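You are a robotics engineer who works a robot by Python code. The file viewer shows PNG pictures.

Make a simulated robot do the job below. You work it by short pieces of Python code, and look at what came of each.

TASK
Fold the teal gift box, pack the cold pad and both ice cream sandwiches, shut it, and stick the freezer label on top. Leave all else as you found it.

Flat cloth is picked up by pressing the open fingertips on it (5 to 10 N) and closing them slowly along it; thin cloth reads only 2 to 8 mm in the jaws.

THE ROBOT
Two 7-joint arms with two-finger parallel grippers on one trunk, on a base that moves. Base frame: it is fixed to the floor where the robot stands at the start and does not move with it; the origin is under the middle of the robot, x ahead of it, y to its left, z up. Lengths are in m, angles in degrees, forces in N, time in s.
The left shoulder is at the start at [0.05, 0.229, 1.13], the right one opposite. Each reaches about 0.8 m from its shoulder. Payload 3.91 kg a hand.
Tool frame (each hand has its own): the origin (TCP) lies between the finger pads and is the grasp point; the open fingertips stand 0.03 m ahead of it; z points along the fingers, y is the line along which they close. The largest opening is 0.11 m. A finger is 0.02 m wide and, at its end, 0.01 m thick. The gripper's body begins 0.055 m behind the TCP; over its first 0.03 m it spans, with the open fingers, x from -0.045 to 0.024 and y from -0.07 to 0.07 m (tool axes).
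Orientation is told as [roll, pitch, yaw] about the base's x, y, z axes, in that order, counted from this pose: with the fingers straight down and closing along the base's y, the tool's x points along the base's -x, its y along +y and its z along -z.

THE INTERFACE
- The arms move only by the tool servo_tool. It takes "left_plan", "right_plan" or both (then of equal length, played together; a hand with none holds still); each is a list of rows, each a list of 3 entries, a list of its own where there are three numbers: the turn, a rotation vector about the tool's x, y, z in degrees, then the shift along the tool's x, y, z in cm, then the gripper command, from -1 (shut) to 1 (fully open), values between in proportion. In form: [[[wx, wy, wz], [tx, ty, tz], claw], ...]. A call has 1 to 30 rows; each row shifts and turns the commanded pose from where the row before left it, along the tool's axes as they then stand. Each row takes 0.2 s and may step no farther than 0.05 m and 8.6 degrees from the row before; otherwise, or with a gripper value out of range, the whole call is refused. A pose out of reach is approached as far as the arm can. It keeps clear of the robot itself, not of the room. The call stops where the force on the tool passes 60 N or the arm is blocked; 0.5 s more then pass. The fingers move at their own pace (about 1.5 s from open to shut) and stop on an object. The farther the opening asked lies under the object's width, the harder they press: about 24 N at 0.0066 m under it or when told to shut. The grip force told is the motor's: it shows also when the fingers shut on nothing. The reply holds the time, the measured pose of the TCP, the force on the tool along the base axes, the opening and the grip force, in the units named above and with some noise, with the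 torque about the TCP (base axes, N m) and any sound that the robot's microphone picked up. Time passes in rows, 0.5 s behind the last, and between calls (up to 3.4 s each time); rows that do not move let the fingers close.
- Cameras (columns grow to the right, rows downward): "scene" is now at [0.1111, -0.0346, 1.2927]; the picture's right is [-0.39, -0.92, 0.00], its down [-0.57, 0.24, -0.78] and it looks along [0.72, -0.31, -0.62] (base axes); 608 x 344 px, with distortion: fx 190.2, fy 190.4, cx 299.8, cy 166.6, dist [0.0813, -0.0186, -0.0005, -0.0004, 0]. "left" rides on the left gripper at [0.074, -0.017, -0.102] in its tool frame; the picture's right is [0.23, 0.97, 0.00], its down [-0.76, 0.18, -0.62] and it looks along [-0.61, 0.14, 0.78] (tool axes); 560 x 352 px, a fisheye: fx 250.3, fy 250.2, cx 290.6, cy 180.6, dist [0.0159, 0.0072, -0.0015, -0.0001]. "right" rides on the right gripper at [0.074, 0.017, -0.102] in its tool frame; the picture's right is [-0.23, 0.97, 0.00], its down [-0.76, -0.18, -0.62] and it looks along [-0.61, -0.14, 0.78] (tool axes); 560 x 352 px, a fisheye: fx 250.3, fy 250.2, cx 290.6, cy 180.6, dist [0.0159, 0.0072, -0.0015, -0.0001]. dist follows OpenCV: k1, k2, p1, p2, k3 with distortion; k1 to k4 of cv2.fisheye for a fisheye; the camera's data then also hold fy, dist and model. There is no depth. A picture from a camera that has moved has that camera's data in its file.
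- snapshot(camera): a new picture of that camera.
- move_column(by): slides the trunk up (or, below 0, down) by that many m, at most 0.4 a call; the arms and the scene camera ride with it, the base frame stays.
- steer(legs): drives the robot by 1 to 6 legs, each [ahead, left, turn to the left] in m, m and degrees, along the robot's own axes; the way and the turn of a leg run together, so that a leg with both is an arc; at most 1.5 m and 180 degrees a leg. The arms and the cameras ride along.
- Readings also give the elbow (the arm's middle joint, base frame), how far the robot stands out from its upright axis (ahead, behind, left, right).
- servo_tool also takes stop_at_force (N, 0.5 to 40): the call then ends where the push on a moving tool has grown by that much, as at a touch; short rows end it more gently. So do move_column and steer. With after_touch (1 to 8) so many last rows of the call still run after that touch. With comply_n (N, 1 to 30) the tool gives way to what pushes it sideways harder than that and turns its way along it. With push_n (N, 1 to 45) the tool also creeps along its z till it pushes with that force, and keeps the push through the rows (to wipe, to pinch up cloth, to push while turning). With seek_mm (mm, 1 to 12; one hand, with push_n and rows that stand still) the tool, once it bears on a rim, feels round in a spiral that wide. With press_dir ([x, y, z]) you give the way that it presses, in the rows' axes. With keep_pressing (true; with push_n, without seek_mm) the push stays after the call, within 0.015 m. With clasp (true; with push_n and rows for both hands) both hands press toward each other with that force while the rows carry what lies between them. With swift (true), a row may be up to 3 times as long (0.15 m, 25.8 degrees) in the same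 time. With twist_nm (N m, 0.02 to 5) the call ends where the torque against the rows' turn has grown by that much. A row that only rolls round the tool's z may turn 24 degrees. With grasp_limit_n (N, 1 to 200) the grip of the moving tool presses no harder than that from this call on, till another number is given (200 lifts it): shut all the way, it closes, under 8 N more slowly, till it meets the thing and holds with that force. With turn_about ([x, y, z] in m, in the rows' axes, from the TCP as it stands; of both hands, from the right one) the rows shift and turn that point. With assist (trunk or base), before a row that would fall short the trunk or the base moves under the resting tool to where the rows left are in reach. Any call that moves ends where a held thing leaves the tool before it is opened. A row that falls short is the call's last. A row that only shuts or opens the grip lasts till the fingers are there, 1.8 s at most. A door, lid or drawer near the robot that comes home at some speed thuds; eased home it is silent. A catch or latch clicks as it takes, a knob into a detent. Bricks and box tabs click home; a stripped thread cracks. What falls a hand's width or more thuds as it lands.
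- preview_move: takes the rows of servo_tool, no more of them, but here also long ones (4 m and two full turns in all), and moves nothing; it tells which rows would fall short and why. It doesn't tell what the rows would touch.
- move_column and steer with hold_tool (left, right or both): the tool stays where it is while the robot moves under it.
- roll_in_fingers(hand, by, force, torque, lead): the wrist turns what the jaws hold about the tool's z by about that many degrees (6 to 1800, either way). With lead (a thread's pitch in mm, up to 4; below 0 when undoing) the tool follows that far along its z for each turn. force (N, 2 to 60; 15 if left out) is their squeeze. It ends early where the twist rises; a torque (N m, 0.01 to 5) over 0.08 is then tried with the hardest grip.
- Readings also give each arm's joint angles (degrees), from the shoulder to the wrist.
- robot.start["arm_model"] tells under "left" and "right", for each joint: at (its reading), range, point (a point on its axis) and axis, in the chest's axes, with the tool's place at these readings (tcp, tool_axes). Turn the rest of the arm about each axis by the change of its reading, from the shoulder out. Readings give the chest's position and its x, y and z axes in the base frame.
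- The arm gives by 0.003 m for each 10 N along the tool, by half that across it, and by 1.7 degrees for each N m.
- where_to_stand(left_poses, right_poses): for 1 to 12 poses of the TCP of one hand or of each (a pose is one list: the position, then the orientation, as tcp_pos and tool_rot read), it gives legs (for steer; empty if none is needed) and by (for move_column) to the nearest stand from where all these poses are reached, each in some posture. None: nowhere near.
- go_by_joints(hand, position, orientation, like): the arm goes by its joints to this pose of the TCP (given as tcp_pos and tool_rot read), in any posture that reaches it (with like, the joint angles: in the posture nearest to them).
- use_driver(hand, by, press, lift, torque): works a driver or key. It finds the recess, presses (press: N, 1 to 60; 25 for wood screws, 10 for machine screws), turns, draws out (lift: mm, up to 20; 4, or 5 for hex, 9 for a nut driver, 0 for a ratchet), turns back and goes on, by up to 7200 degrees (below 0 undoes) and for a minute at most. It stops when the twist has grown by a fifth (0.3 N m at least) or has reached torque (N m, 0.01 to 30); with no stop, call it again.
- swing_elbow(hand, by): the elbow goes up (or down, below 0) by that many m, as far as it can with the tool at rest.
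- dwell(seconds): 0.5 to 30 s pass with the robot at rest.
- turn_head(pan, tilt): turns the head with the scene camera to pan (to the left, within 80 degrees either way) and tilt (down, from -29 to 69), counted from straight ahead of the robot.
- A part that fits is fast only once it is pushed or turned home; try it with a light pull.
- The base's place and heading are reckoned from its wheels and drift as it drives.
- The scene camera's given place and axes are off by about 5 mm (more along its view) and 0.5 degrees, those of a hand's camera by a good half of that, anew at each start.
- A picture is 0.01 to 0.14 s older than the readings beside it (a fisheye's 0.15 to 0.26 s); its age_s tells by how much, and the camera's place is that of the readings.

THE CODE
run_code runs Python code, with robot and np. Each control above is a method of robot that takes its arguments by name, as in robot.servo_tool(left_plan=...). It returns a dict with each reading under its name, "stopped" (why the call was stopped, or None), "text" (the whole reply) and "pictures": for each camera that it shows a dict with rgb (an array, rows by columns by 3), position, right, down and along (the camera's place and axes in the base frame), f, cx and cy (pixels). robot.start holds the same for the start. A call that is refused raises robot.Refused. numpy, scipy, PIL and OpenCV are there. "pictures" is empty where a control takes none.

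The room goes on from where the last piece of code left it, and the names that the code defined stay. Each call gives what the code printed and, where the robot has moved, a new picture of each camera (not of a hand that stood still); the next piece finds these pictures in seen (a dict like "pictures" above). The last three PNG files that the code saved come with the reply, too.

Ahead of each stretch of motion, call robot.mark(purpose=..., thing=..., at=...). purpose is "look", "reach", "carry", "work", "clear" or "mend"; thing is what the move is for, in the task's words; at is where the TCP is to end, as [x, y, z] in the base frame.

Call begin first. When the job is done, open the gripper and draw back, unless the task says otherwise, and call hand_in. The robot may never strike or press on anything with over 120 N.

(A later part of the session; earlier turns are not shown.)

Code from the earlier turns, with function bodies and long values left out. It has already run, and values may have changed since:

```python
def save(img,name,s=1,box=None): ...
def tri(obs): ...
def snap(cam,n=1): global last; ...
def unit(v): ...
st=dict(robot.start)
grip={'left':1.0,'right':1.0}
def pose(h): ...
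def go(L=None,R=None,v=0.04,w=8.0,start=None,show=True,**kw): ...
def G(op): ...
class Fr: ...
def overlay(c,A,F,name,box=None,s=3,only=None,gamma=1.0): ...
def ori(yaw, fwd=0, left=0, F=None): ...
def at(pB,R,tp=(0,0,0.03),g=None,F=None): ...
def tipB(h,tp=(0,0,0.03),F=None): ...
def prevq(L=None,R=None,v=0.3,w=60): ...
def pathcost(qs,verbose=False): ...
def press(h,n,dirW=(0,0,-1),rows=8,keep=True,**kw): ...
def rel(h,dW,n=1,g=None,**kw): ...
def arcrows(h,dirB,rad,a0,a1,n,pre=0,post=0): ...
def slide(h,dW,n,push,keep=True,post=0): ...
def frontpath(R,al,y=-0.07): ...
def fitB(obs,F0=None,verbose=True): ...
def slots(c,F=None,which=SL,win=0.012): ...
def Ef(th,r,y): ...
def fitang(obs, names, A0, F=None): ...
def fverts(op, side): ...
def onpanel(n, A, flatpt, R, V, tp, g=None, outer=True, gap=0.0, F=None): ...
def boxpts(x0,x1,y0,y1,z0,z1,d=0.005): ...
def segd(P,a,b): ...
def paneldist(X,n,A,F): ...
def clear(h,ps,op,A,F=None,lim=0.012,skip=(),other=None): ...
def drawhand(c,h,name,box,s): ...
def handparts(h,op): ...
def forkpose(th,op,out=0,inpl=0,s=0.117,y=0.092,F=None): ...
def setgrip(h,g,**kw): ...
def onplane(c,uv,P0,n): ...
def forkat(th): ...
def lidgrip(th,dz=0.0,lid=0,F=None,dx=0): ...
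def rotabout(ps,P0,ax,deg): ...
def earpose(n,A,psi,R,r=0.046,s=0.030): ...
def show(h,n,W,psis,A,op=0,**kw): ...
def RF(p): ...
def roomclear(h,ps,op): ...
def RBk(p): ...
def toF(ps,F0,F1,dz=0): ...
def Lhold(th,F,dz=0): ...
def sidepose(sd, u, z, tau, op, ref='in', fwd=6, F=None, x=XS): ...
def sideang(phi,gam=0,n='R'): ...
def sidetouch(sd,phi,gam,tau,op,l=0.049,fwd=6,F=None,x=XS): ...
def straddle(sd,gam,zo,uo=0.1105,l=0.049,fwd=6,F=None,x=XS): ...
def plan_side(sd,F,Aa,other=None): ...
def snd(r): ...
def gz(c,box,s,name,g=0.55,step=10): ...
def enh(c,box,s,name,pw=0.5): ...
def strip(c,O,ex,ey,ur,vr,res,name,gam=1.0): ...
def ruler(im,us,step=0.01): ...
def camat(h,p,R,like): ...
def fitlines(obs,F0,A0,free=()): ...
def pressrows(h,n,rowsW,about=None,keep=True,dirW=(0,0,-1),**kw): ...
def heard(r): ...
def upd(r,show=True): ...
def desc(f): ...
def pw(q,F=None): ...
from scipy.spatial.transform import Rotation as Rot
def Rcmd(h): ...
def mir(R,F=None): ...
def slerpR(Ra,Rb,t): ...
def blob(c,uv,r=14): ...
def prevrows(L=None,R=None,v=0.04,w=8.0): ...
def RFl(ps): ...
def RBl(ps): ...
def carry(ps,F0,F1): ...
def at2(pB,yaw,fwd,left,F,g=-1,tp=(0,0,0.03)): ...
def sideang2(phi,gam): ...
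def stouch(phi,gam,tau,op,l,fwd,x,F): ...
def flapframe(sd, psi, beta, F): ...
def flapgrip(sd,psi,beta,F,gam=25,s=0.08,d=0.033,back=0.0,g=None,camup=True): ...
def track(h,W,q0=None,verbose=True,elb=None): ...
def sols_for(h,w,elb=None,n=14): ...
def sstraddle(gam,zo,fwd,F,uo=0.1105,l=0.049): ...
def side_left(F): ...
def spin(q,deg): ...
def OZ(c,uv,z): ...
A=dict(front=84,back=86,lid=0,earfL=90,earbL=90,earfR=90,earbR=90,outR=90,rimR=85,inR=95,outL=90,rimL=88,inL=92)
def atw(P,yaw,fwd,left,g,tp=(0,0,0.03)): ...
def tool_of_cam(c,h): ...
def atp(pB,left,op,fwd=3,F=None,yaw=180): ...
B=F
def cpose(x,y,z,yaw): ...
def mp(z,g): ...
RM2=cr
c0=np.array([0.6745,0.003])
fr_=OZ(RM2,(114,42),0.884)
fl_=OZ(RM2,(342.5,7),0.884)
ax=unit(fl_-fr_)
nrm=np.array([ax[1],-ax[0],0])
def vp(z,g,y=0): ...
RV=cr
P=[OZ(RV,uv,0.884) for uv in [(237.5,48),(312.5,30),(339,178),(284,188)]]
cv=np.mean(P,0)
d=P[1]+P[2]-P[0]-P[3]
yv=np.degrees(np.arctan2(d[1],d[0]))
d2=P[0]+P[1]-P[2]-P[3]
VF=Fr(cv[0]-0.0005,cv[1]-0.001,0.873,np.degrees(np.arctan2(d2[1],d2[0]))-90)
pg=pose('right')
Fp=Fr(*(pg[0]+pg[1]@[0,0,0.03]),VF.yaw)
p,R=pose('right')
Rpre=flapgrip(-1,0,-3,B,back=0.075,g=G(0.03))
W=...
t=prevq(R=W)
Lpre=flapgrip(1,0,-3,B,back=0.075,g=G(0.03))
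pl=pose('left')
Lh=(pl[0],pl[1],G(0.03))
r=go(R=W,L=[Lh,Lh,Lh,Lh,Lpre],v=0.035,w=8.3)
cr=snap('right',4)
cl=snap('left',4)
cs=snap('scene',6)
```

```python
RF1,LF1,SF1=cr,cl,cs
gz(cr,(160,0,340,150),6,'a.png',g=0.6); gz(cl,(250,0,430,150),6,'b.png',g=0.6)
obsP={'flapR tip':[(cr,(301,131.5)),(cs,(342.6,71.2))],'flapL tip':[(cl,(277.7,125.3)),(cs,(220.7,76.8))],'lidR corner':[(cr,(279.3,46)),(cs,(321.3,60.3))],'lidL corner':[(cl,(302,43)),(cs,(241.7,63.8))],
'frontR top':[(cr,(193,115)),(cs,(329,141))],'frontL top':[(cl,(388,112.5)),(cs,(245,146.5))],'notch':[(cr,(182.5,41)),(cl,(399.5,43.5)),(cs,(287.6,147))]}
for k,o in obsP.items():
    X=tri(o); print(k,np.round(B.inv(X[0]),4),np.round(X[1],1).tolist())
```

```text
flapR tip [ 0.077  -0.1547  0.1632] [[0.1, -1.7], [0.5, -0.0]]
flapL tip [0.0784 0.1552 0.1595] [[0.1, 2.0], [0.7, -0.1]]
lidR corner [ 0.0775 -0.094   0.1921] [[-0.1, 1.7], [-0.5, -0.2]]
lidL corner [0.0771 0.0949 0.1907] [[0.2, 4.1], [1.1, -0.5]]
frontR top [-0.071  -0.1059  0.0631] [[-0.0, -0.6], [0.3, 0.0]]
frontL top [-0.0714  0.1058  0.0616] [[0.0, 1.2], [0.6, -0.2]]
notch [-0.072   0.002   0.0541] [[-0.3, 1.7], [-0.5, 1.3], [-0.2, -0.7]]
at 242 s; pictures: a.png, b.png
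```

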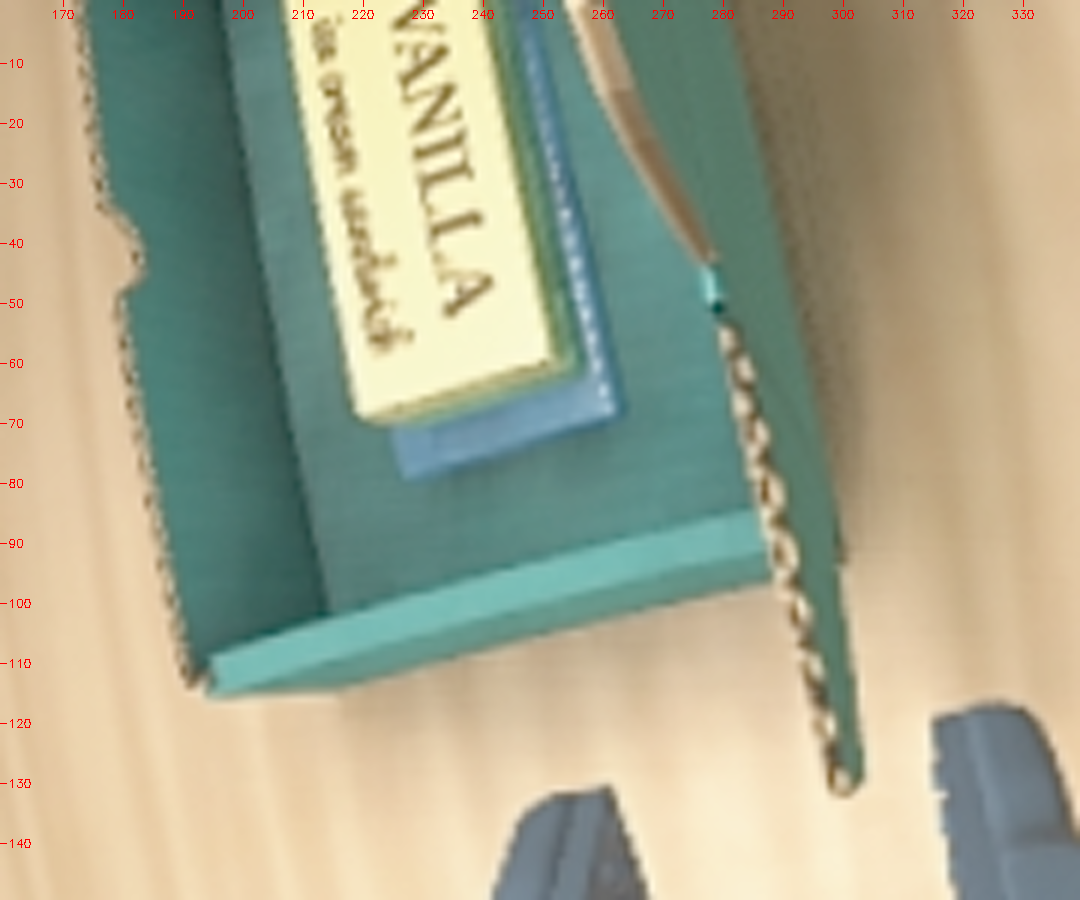

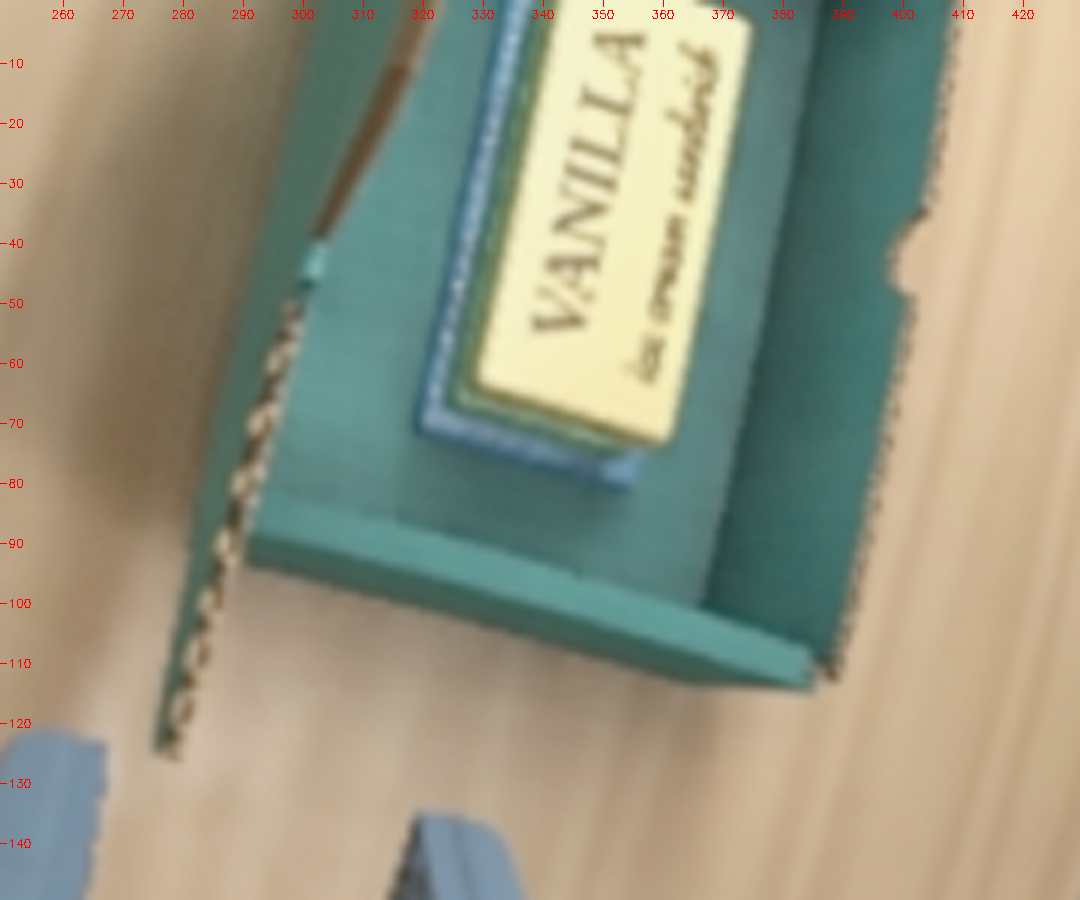

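```python
HX,HZ=0.070,0.064
def flapframe(sd,psi,beta,F):
    b=np.radians(beta); ps=np.radians(psi)
    es=np.array([-np.sin(b),0,np.cos(b)]); en=np.array([-np.cos(b),0,-np.sin(b)]); eo=np.array([0,sd,0.])
    ed=np.cos(ps)*eo+np.sin(ps)*en; no=np.cross(ed,es)*sd
    return F.p(np.array([HX,sd*0.0955+0.0003,HZ])),F.R@es,F.R@ed,F.R@no
A.update(back=86.7,lid=0,front=85.5)
def fg(sd,psi,beta,back=0,g=-1): return flapgrip(sd,psi,beta,B,gam=21,s=0.079,d=0.034,back=back,g=g)
seq=[(ps,-3.3) for ps in (10,22,34,46,58,70,82,95)]+[(95,b) for b in (7,17,27,38)]
for sd,h in ((1,'left'),(-1,'right')):
    W=[fg(sd,-2,-3.3,0.035,G(0.03)),fg(sd,-2,-3.3,0,G(0.02))]+[fg(sd,ps,b) for ps,b in seq]+[fg(sd,93,38,0.045,G(0.02))]
    print(h,prevq(**{h[0].upper():W}))
    for (ps,b),q in list(zip(seq,W[2:]))[1::2]:
        Aa=dict(A,lid=b+3.3,dustL=ps,dustR=ps); print(ps,b,pw(q),[x for x in clear(h,q,0.003,Aa,lim=0.014) if not(x[0]=='f' and 'dust' in x)])
    _=track(h,W[-6:])
```

```text
left every row is in reach
22 -3.3 ([0.0618, 0.1273, 0.1436], [3.3, 19.7, 113.1], 0.0) []
46 -3.3 ([0.0501, 0.1194, 0.1443], [2.4, 18.6, 136.8], 0.0) []
70 -3.3 ([0.0427, 0.1074, 0.1447], [1.2, 17.9, 160.4], 0.0) []
95 -3.3 ([0.0407, 0.0928, 0.1448], [-0.3, 17.7, -175.1], 0.0) []
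95 17 ([0.0145, 0.0928, 0.1296], [1.9, 37.9, -174.1], 0.0) []
95 38 ([-0.0053, 0.0928, 0.1054], [5.9, 58.8, -171.0], 0.0) []
   [  80.   25.  -59.   90. -118.  109.   63.] err 0.0000 0.0 margin 6 elbow [0.52 0.32 1.09]
   [  77.   29.  -61.  103. -125.  106.   69.] err 0.0000 0.0 margin 9 elbow [0.51 0.35 1.07]
   [  74.   32.  -64.  114. -135.  104.   75.] err 0.0000 0.0 margin 11 elbow [0.5  0.36 1.06]
   [  70.   35.  -68.  122. -148.  101.   80.] err 0.0000 0.0 margin 14 elbow [0.49 0.37 1.04]
   [  68.   37.  -78.  128. -164.   99.   88.] err 0.0000 0.0 margin 0 elbow [0.48 0.38 1.04]
   [  70.   37.  -76.  136. -161.  107.   88.] err 0.0000 0.0 margin 3 elbow [0.49 0.38 1.04]
right every row is in reach
22 -3.3 ([0.0618, -0.1267, 0.1436], [-3.3, 19.7, -113.1], 0.0) []
46 -3.3 ([0.0501, -0.1188, 0.1443], [-2.4, 18.6, -136.8], 0.0) []
70 -3.3 ([0.0427, -0.1068, 0.1447], [-1.2, 17.9, -160.4], 0.0) []
95 -3.3 ([0.0407, -0.0922, 0.1448], [0.3, 17.7, 175.1], 0.0) []
95 17 ([0.0145, -0.0922, 0.1296], [-1.9, 37.9, 174.1], 0.0) []
95 38 ([-0.0053, -0.0922, 0.1054], [-5.9, 58.8, 171.0], 0.0) []
   [  85.   15.  -66.   80. -116.  103.   58.] err 0.0000 0.0 margin 12 elbow [ 0.49 -0.31  1.11]
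   [  82.   20.  -67.   95. -123.  100.   65.] err 0.0000 0.0 margin 15 elbow [ 0.48 -0.34  1.09]
   [  78.   24.  -70.  106. -133.   97.   72.] err 0.0000 0.0 margin 18 elbow [ 0.47 -0.35  1.08]
   [  75.   27.  -74.  115. -146.   95.   78.] err 0.0000 0.0 margin 18 elbow [ 0.46 -0.37  1.06]
   [  71.   29.  -80.  122. -163.   93.   85.] err 0.0000 0.0 margin 1 elbow [ 0.44 -0.38  1.04]
   [  73.   30.  -79.  130. -160.  100.   85.] err 0.0000 0.0 margin 4 elbow [ 0.45 -0.38  1.05]
at 242 s; pictures: scene
```

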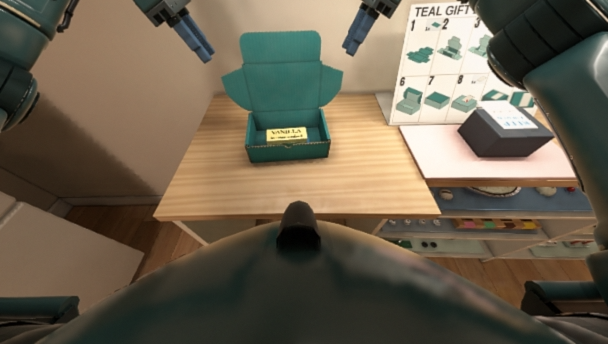

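```python
WL=[fg(1,-2,-3.3,0.035,G(0.03)),fg(1,-2,-3.3,0,G(0.022))]; WR=[fg(-1,-2,-3.3,0.035,G(0.03)),fg(-1,-2,-3.3,0,G(0.022))]
r=go(L=WL,R=WR,v=0.025,w=6,show=False)
assert not r['stopped'] and max(np.linalg.norm(st[h+'_contact_force']) for h in ('left','right'))<3
r=robot.servo_tool(left_plan=[[[0,0,0],[0,0,0],-1]],right_plan=[[[0,0,0],[0,0,0],-1]],grasp_limit_n=9); upd(r); grip['left']=grip['right']=-1
assert 0.0012<st['left_opening']<0.006 and 0.0012<st['right_opening']<0.006
robot.mark(purpose="work",thing="teal gift box: fold both dust flaps in",at=[round(float(x),3) for x in fg(-1,95,-3.3)[0]])
r=go(L=[fg(1,ps,b) for ps,b in seq[:8]],R=[fg(-1,ps,b) for ps,b in seq[:8]],v=0.02,w=6.6)
cr=snap('right',3); cl=snap('left',3); cs=snap('scene',4)
save(cr['rgb'],'a.png',2); save(cl['rgb'],'b.png',2); gz(cs,(200,20,370,185),6,'c.png',g=0.7)
```

```text
t 244.8 stopped: None
  left [0.7595, 0.1442, 1.0333] [3.7, 21.3, 89.4] F [-0.2, 0.1, -0.6] T [-0.05, 0.03, 0.01] op 0.0024 9.9
  right [0.759, -0.1361, 1.0345] [-3.8, 21.1, -89.1] F [-0.2, -0.6, 0.3] T [-0.01, -0.03, 0.01] op 0.0025 9.6
   {"left joints allow a turn about the tool's z of": [110.0, -230.0], "right joints allow a turn about the tool's z of": [240.0, -100.0]}
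t 248.5 stopped: None
  left [0.712, 0.0931, 1.036] [-0.4, 18.2, -174.6] F [1.3, 3.4, -0.8] T [0.08, 0.0, 0.12] op 0.0024 10.3
  right [0.712, -0.0917, 1.0373] [0.0, 18.1, 174.4] F [0.0, -2.4, 1.8] T [-0.09, -0.07, -0.04] op 0.0025 9.9
   {"left joints allow a turn about the tool's z of": [240.0, -110.0], "right joints allow a turn about the tool's z of": [120.0, -230.0]}
at 249 s; pictures: scene, right, left, a.png, b.png, c.png
```

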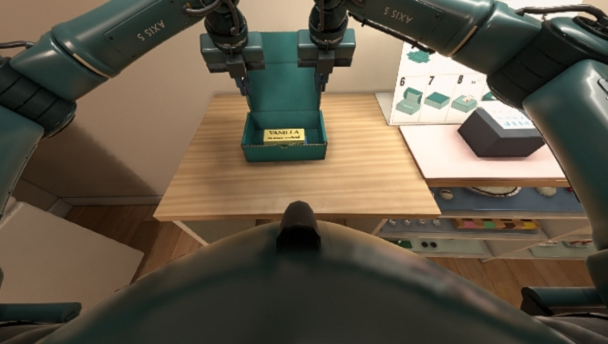

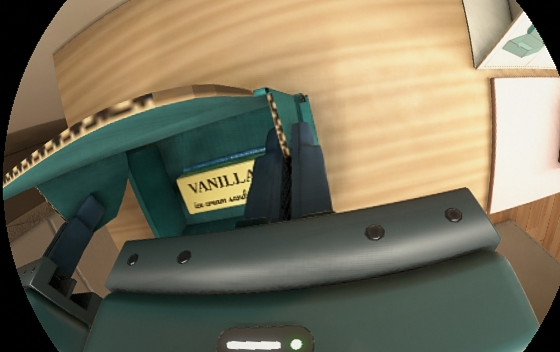

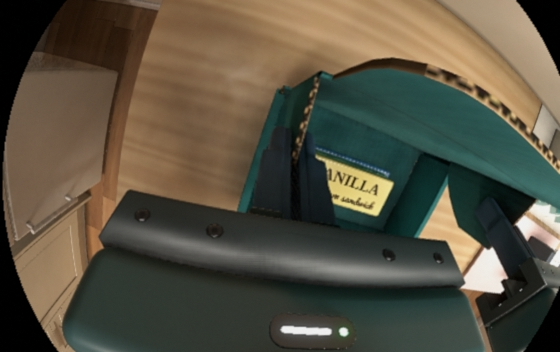

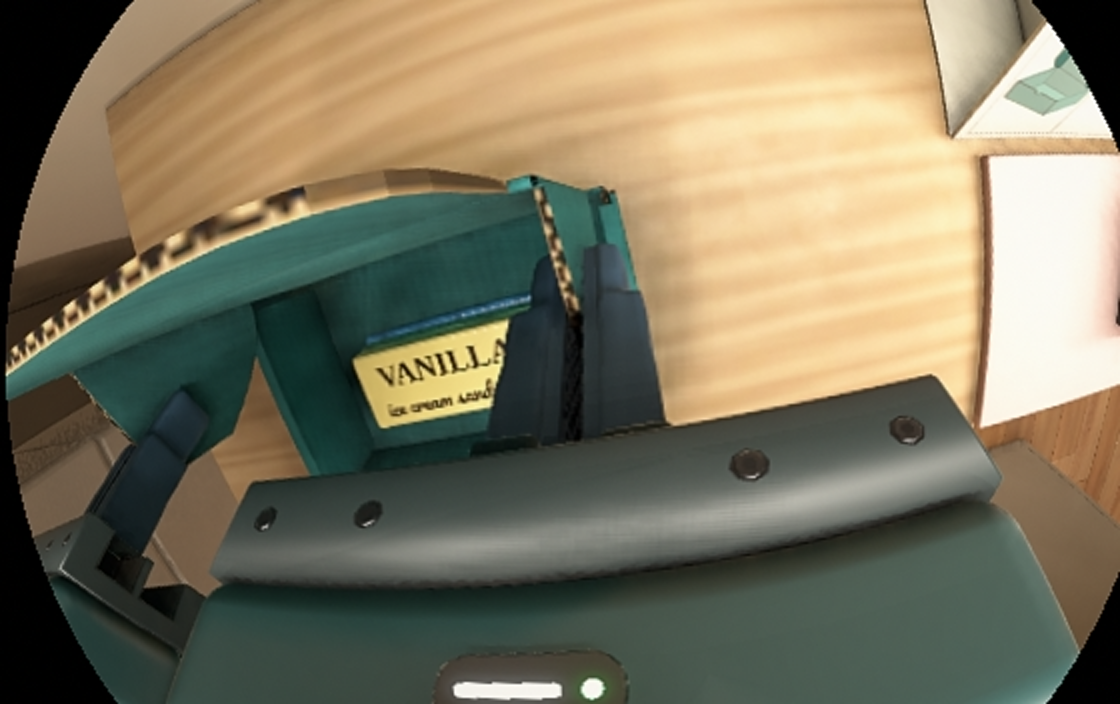

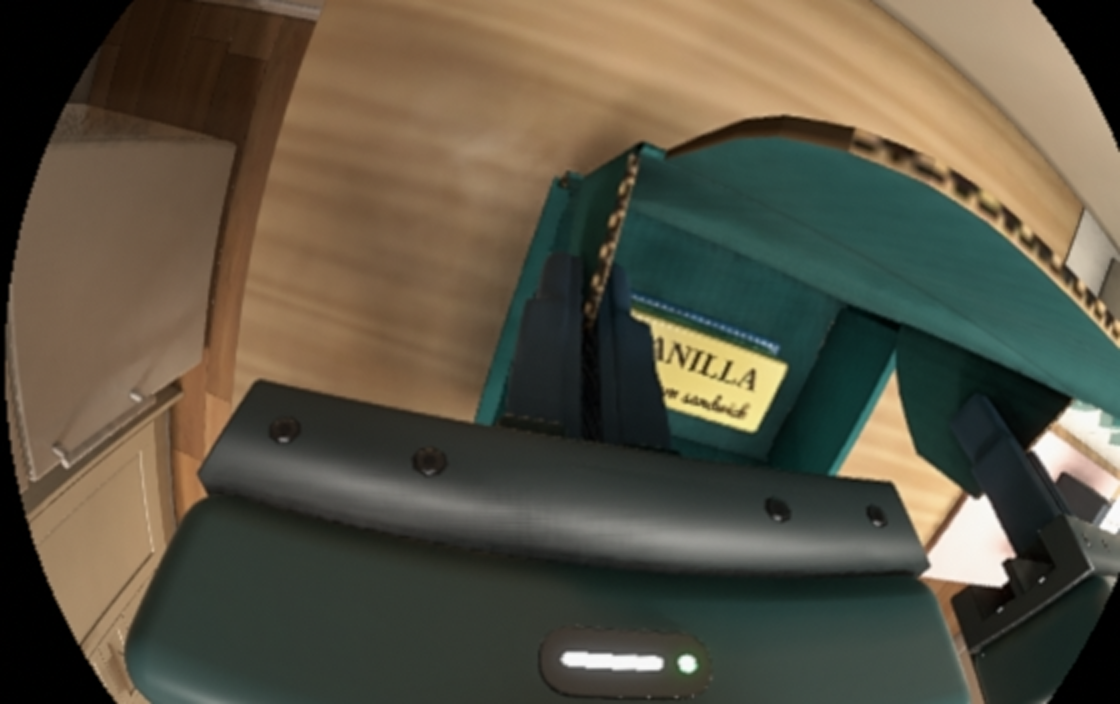

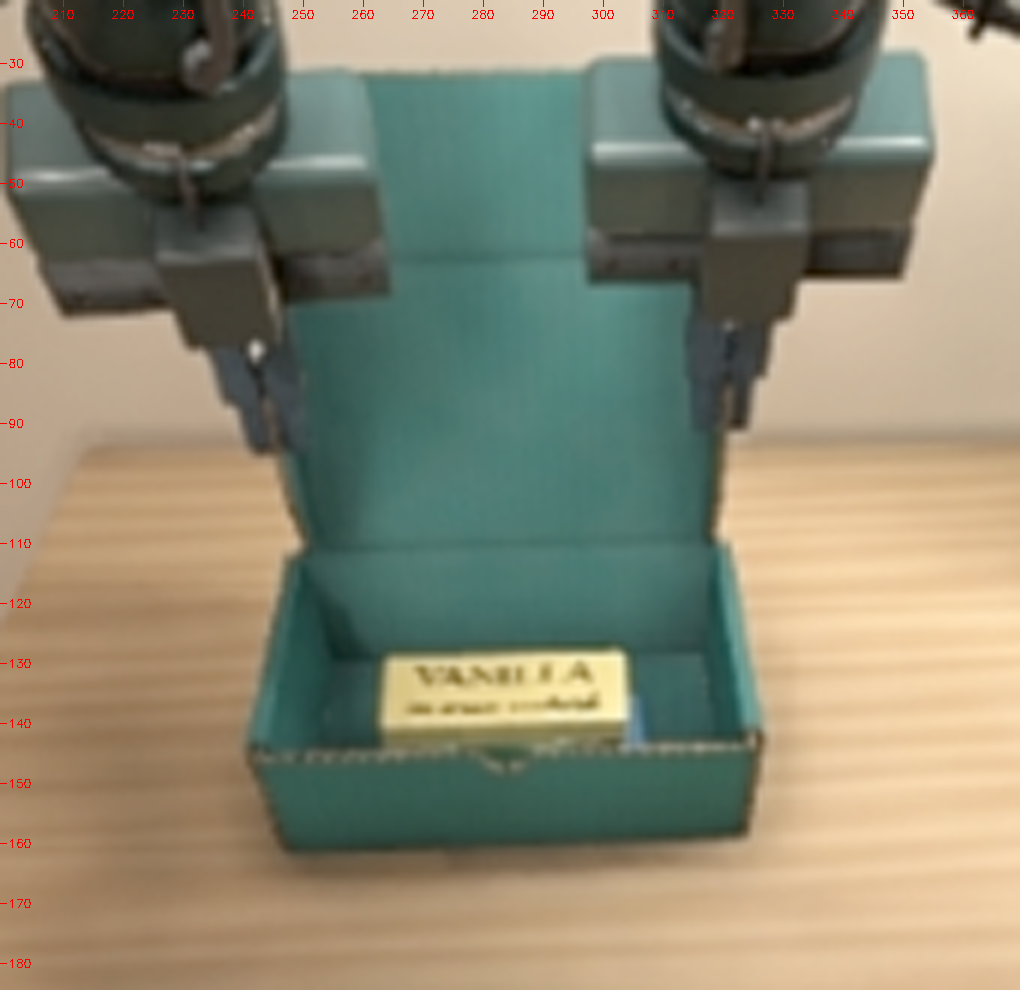

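```python
def boxobs(c,fl,fr,tl,tr,extra=()):
    return [(c,fl,'base',(-0.067,0.109,-0.004),None),(c,fr,'base',(-0.067,-0.109,-0.004),None),(c,tl,'base',(-0.0712,0.1065,0.0625),None),(c,tr,'base',(-0.0712,-0.1065,0.0625),None)]+list(extra)
# reference fit on the earlier picture, to take out the head camera's bias
o0=boxobs(SF1,(250.8,162.3),(327.3,156.7),(245,146.5),(329.3,141),[(SF1,(248.8,112.5),'base',(0.066,0.1085,0.067),None),(SF1,(322,108.5),'base',(0.066,-0.1085,0.067),None)])
F0,_,rs=fitlines(o0,B,A); print(F0.o,F0.yaw,rs)
o1=boxobs(cs,(247.2,161.6),(324.3,158.5),(241.3,145.5),(326.3,143),[(cs,(247.5,112),'base',(0.066,0.1085,0.067),None),(cs,(320.7,109.7),'base',(0.066,-0.1085,0.067),None)])
F1,_,rs=fitlines(o1,B,A); print(F1.o,F1.yaw,rs)
B_old=B
B=Fr(B.o[0]+F1.o[0]-F0.o[0],B.o[1]+F1.o[1]-F0.o[1],0.863,B.yaw+F1.yaw-F0.yaw); print(B.o,B.yaw)
for h in ('left','right'): print(h,pw(pose(h)))
Aa=dict(A,dustL=95,dustR=95)
overlay(cr,Aa,B,'a.png',box=(220,60,360,220),s=6,only=['dustR','rimR','lid','outR'],gamma=0.6)
overlay(cl,Aa,B,'b.png',box=(220,50,360,220),s=6,only=['dustL','rimL','lid','outL'],gamma=0.6)
```

```text
[0.6792 0.0021 0.863 ] 0.5847754023316689 [-0.6  1.8  0.  -1.  -0.5 -0.8 -0.5 -1.  -0.7 -1.  -1.3 -0.6  1.6  1.6  2.7  1.5 -0.6  2.3]
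[0.6779 0.009  0.863 ] -1.7896704637056273 [-0.5  1.2 -0.1 -1.  -0.5 -0.7 -1.  -0.6 -1.2 -0.5 -0.3 -0.4  1.8  1.5  3.   1.2 -1.3  2.1]
[0.6797 0.009  0.863 ] -2.3222877676438465
left ([0.0382, 0.0868, 0.1445], [-0.4, 18.2, -172.3], None)
right ([0.0457, -0.0999, 0.1458], [0.0, 18.1, 176.7], None)
at 249 s; pictures: a.png, b.png
```

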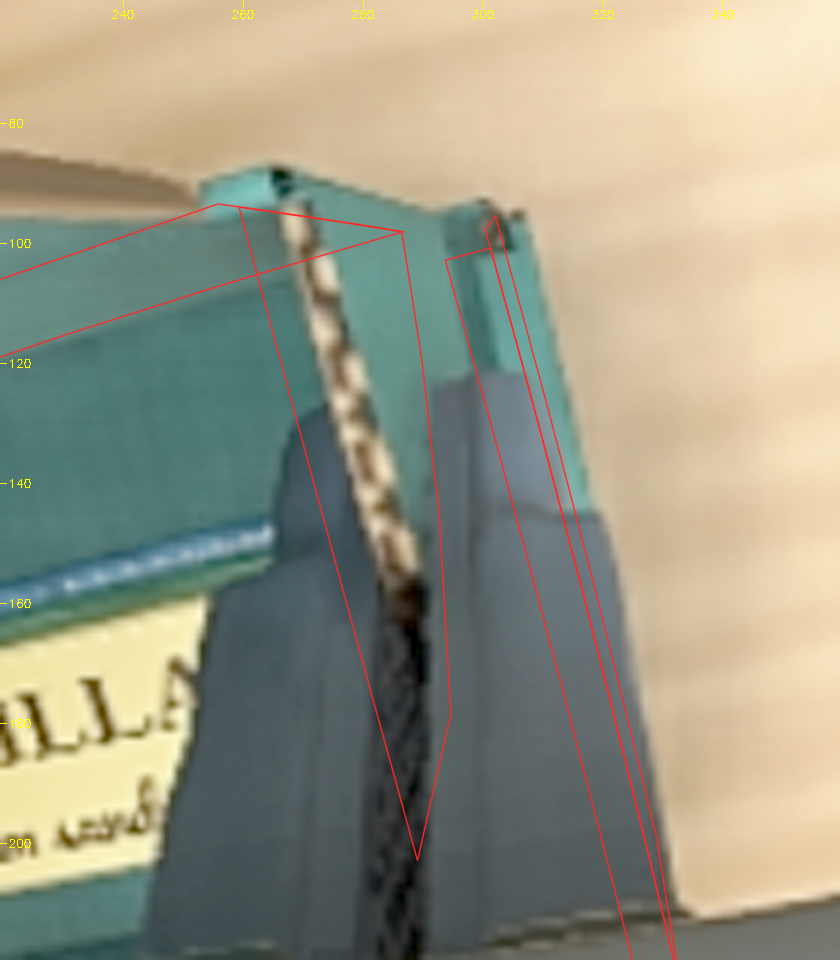

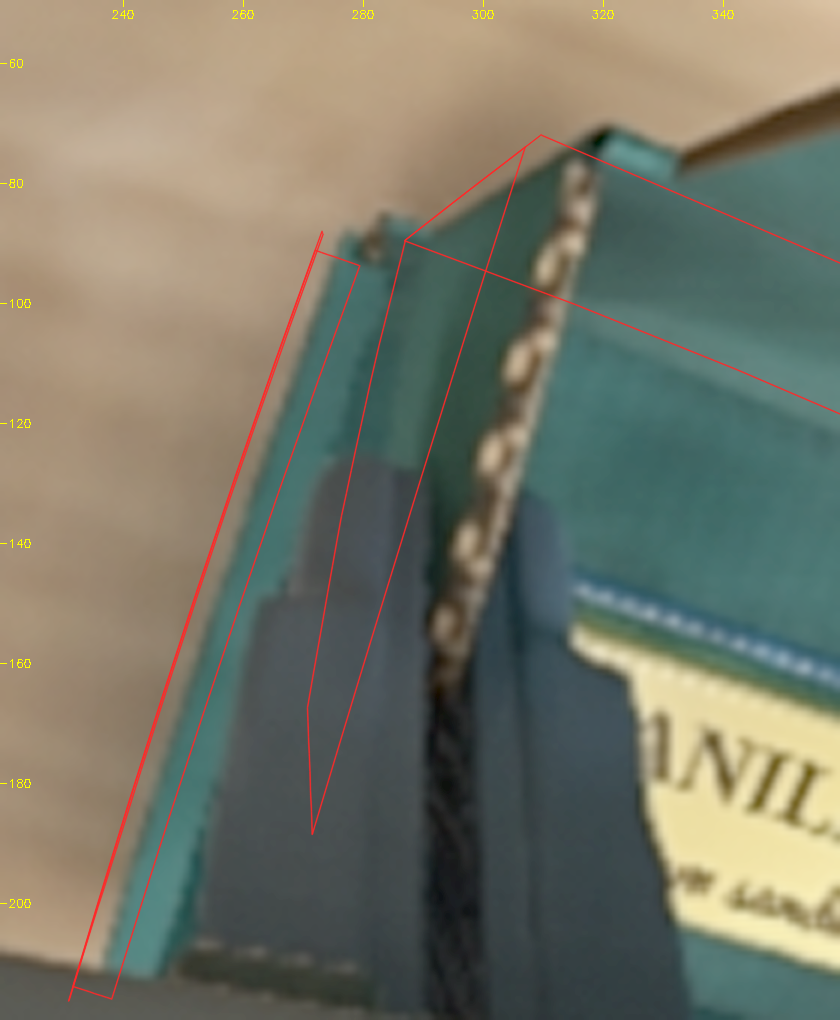

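```python
B=Fr(0.680,0.0045,0.863,-2.0)
def about(ps,P,axis,deg,g=None):
    Q=Rot.from_rotvec(np.radians(deg)*unit(np.array(axis,float))).as_matrix(); return (P+Q@(ps[0]-P),Q@ps[1],g)
Hp=B.p([HX,0,HZ]); Ha=-B.R[:,1]
pl,pr=pose('left'),pose('right')
degs=(8,16,24,32,41)
WL=[about(pl,Hp,Ha,d) for d in degs]; WR=[about(pr,Hp,Ha,d) for d in degs]
print(pw(WL[-1]),pw(WR[-1]))
t=prevq(L=WL,R=WR); print(t); assert t.startswith('every')
robot.mark(purpose="work",thing="teal gift box: tip the lid so the flaps enter",at=[round(float(x),3) for x in WR[-1][0]])
r=go(L=WL,R=WR,v=0.015,w=4.6)
cr=snap('right',3); cl=snap('left',3); cs=snap('scene',4)
save(cr['rgb'],'a.png',2); save(cl['rgb'],'b.png',2); gz(cs,(200,20,370,185),6,'c.png',g=0.7)
```

```text
([-0.0068, 0.0911, 0.1039], [8.9, 58.6, -166.4], None) ([-0.0028, -0.0956, 0.1091], [-4.6, 59.0, 173.4], None)
every row is in reach
t 250.9 stopped: None
  left [0.6498, 0.0962, 0.9835] [9.8, 58.6, -167.6] F [-0.3, 4.8, 0.0] T [-0.05, -0.05, 0.16] op 0.0024 10.8
  right [0.6467, -0.0881, 0.9897] [-4.2, 58.9, 171.6] F [1.4, -3.4, 4.5] T [-0.17, -0.18, -0.15] op 0.0025 10.0
   {"left joints allow a turn about the tool's z of": [320.0, -80.0], "right joints allow a turn about the tool's z of": [90.0, -320.0]}
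at 251 s; pictures: scene, right, left, a.png, b.png, c.png
```

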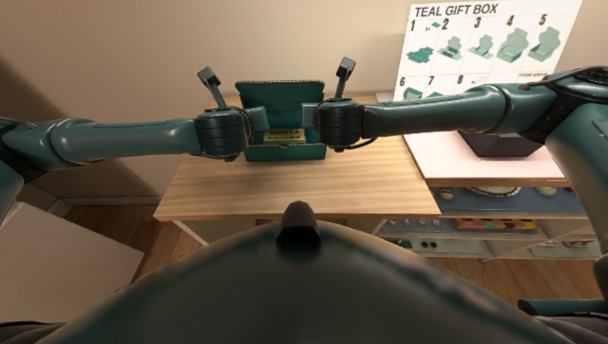

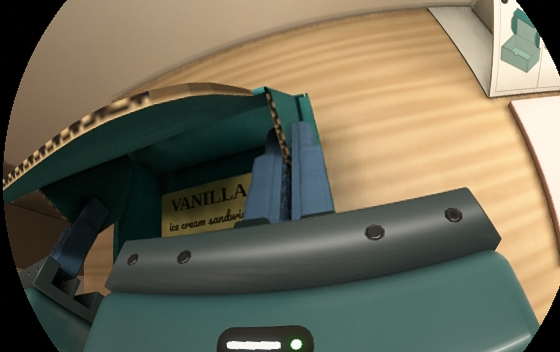

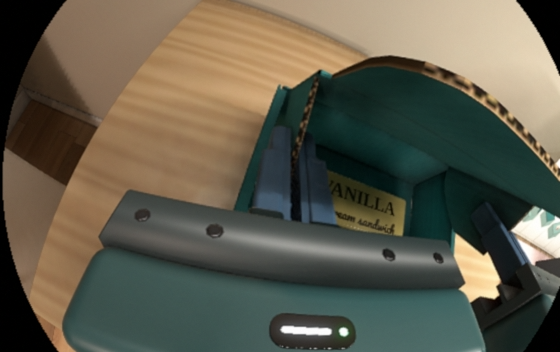

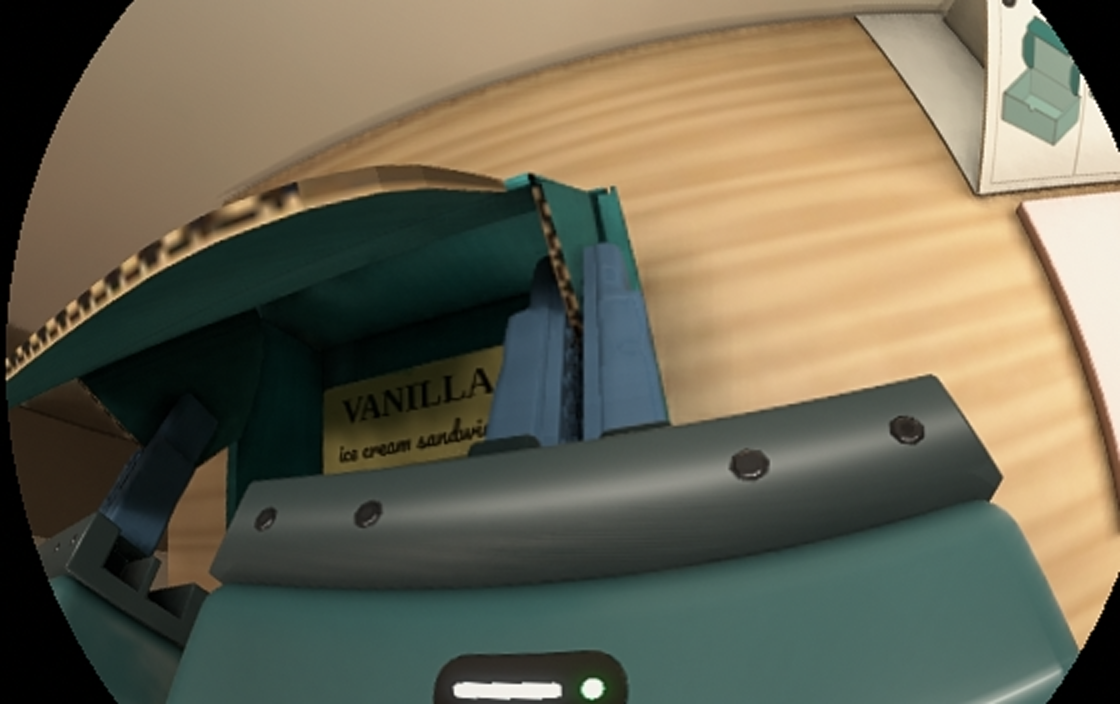

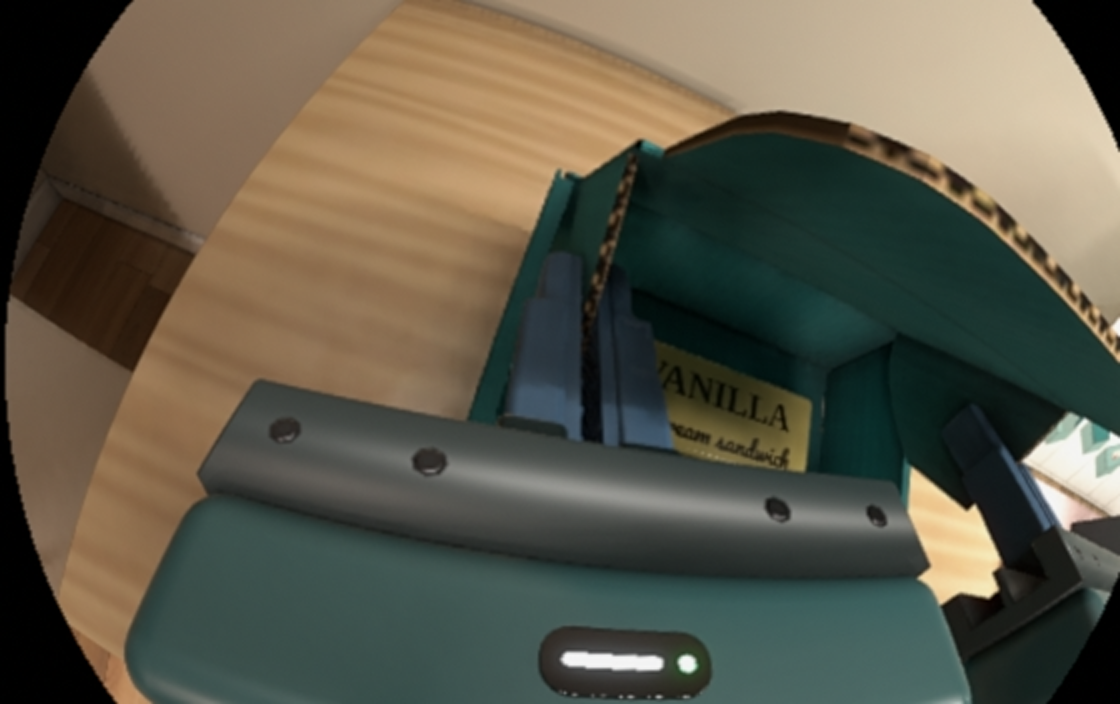

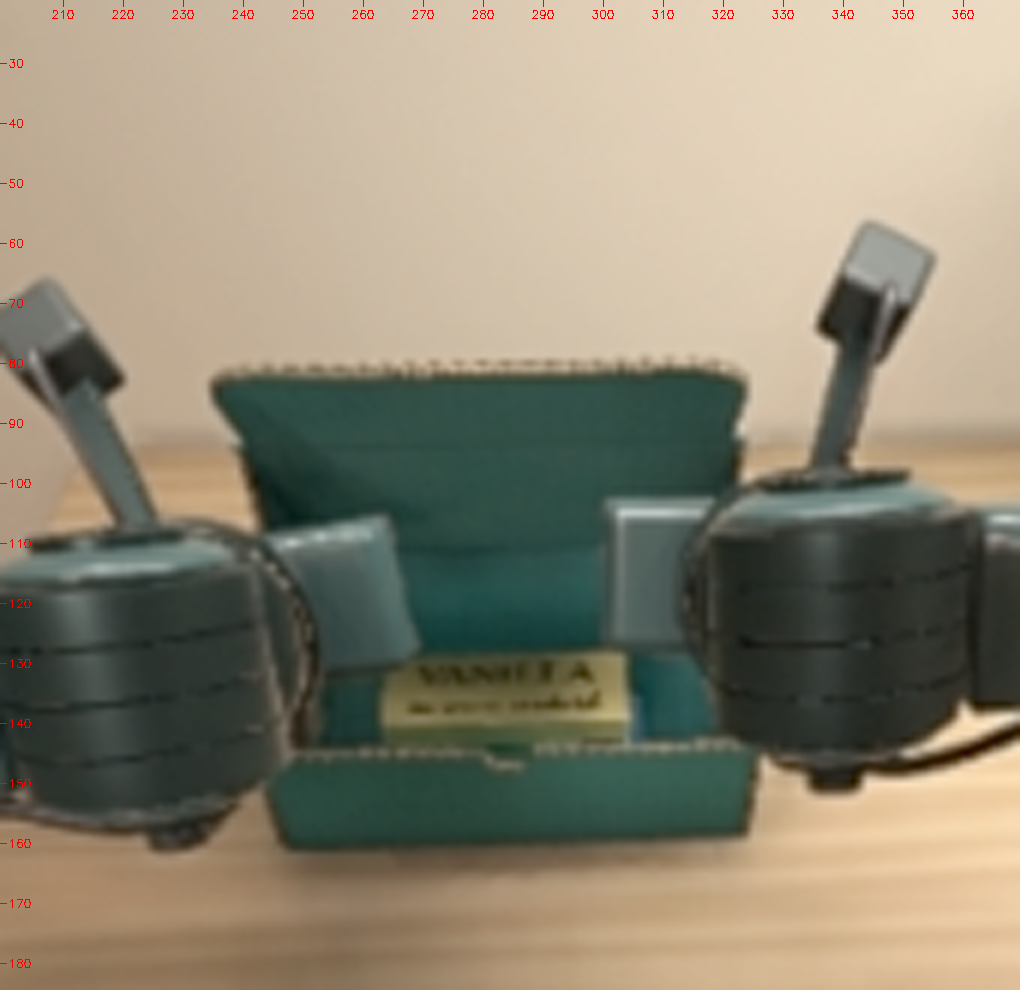

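```python
pl,pr=pose('left'),pose('right')
def backoff(ps,d,side=0,g=None): return (ps[0]-ps[1][:,2]*d+B.R[:,1]*side,ps[1],g)
g=G(0.018)
WL=[backoff(pl,0.025,0.003,g),backoff(pl,0.047,0.006,g)]; WR=[backoff(pr,0.025,-0.001,g),backoff(pr,0.047,-0.003,g)]
Aa=dict(A,lid=41.3,dustL=89,dustR=89)
WL+=[at2((-0.046,0.135,0.131),185,55,-6,B,g),at2((-0.035,0.18,0.13),182,44,-20,B,-1)]
WR+=[at2((-0.043,-0.135,0.137),176,54,4,B,g),at2((-0.04,-0.175,0.16),178,42,6,B,-1)]
for h,W in (('left',WL),('right',WR)):
    for q in W: print(h,pw(q),clear(h,q,0.018,Aa,lim=0.012))
t=prevq(L=WL,R=WR); print(t); assert t.startswith('every')
robot.mark(purpose="clear",thing="teal gift box: dust flaps",at=[round(float(x),3) for x in WR[-1][0]])
r=robot.servo_tool(left_plan=[[[0,0,0],[0,0,0],g]],right_plan=[[[0,0,0],[0,0,0],g]],grasp_limit_n=200); upd(r); grip['left']=grip['right']=g
cr=snap('right',3); cl=snap('left',3); cs=snap('scene',4)
save(cr['rgb'],'a.png',2); save(cl['rgb'],'b.png',2); gz(cs,(200,20,370,185),6,'c.png',g=0.7)
```

```text
left ([-0.0291, 0.0938, 0.1179], [9.8, 58.6, -165.6], 0.018) ['f-/dustL 2', 'f+/dustL 10']
left ([-0.048, 0.0958, 0.1292], [9.8, 58.6, -165.6], 0.018) []
left ([-0.046, 0.135, 0.131], [12.9, 54.2, -171.5], 0.018) []
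left ([-0.035, 0.18, 0.13], [21.8, 43.3, -177.4], 0.0) []
right ([-0.0258, -0.0948, 0.1241], [-4.2, 58.9, 173.6], 0.018) ['f-/dustR 10', 'f+/dustR 3']
right ([-0.0446, -0.0963, 0.1355], [-4.2, 58.9, 173.6], 0.018) []
right ([-0.043, -0.135, 0.137], [-9.4, 53.5, 173.3], 0.018) []
right ([-0.04, -0.175, 0.16], [-7.8, 41.8, 177.3], 0.0) []
every row is in reach
t 251.6 stopped: None
  left [0.6499, 0.0942, 0.9824] [9.1, 58.4, -168.7] F [-0.5, 0.7, -0.5] T [-0.01, -0.01, 0.01] op 0.0181 0.1
  right [0.6474, -0.0883, 0.9882] [-4.1, 58.5, 172.0] F [0.3, -0.9, 0.4] T [-0.07, -0.02, -0.02] op 0.0176 0.7
   {"left joints allow a turn about the tool's z of": [320.0, -80.0], "right joints allow a turn about the tool's z of": [90.0, -320.0]}
at 252 s; pictures: scene, right, left, a.png, b.png, c.png
```

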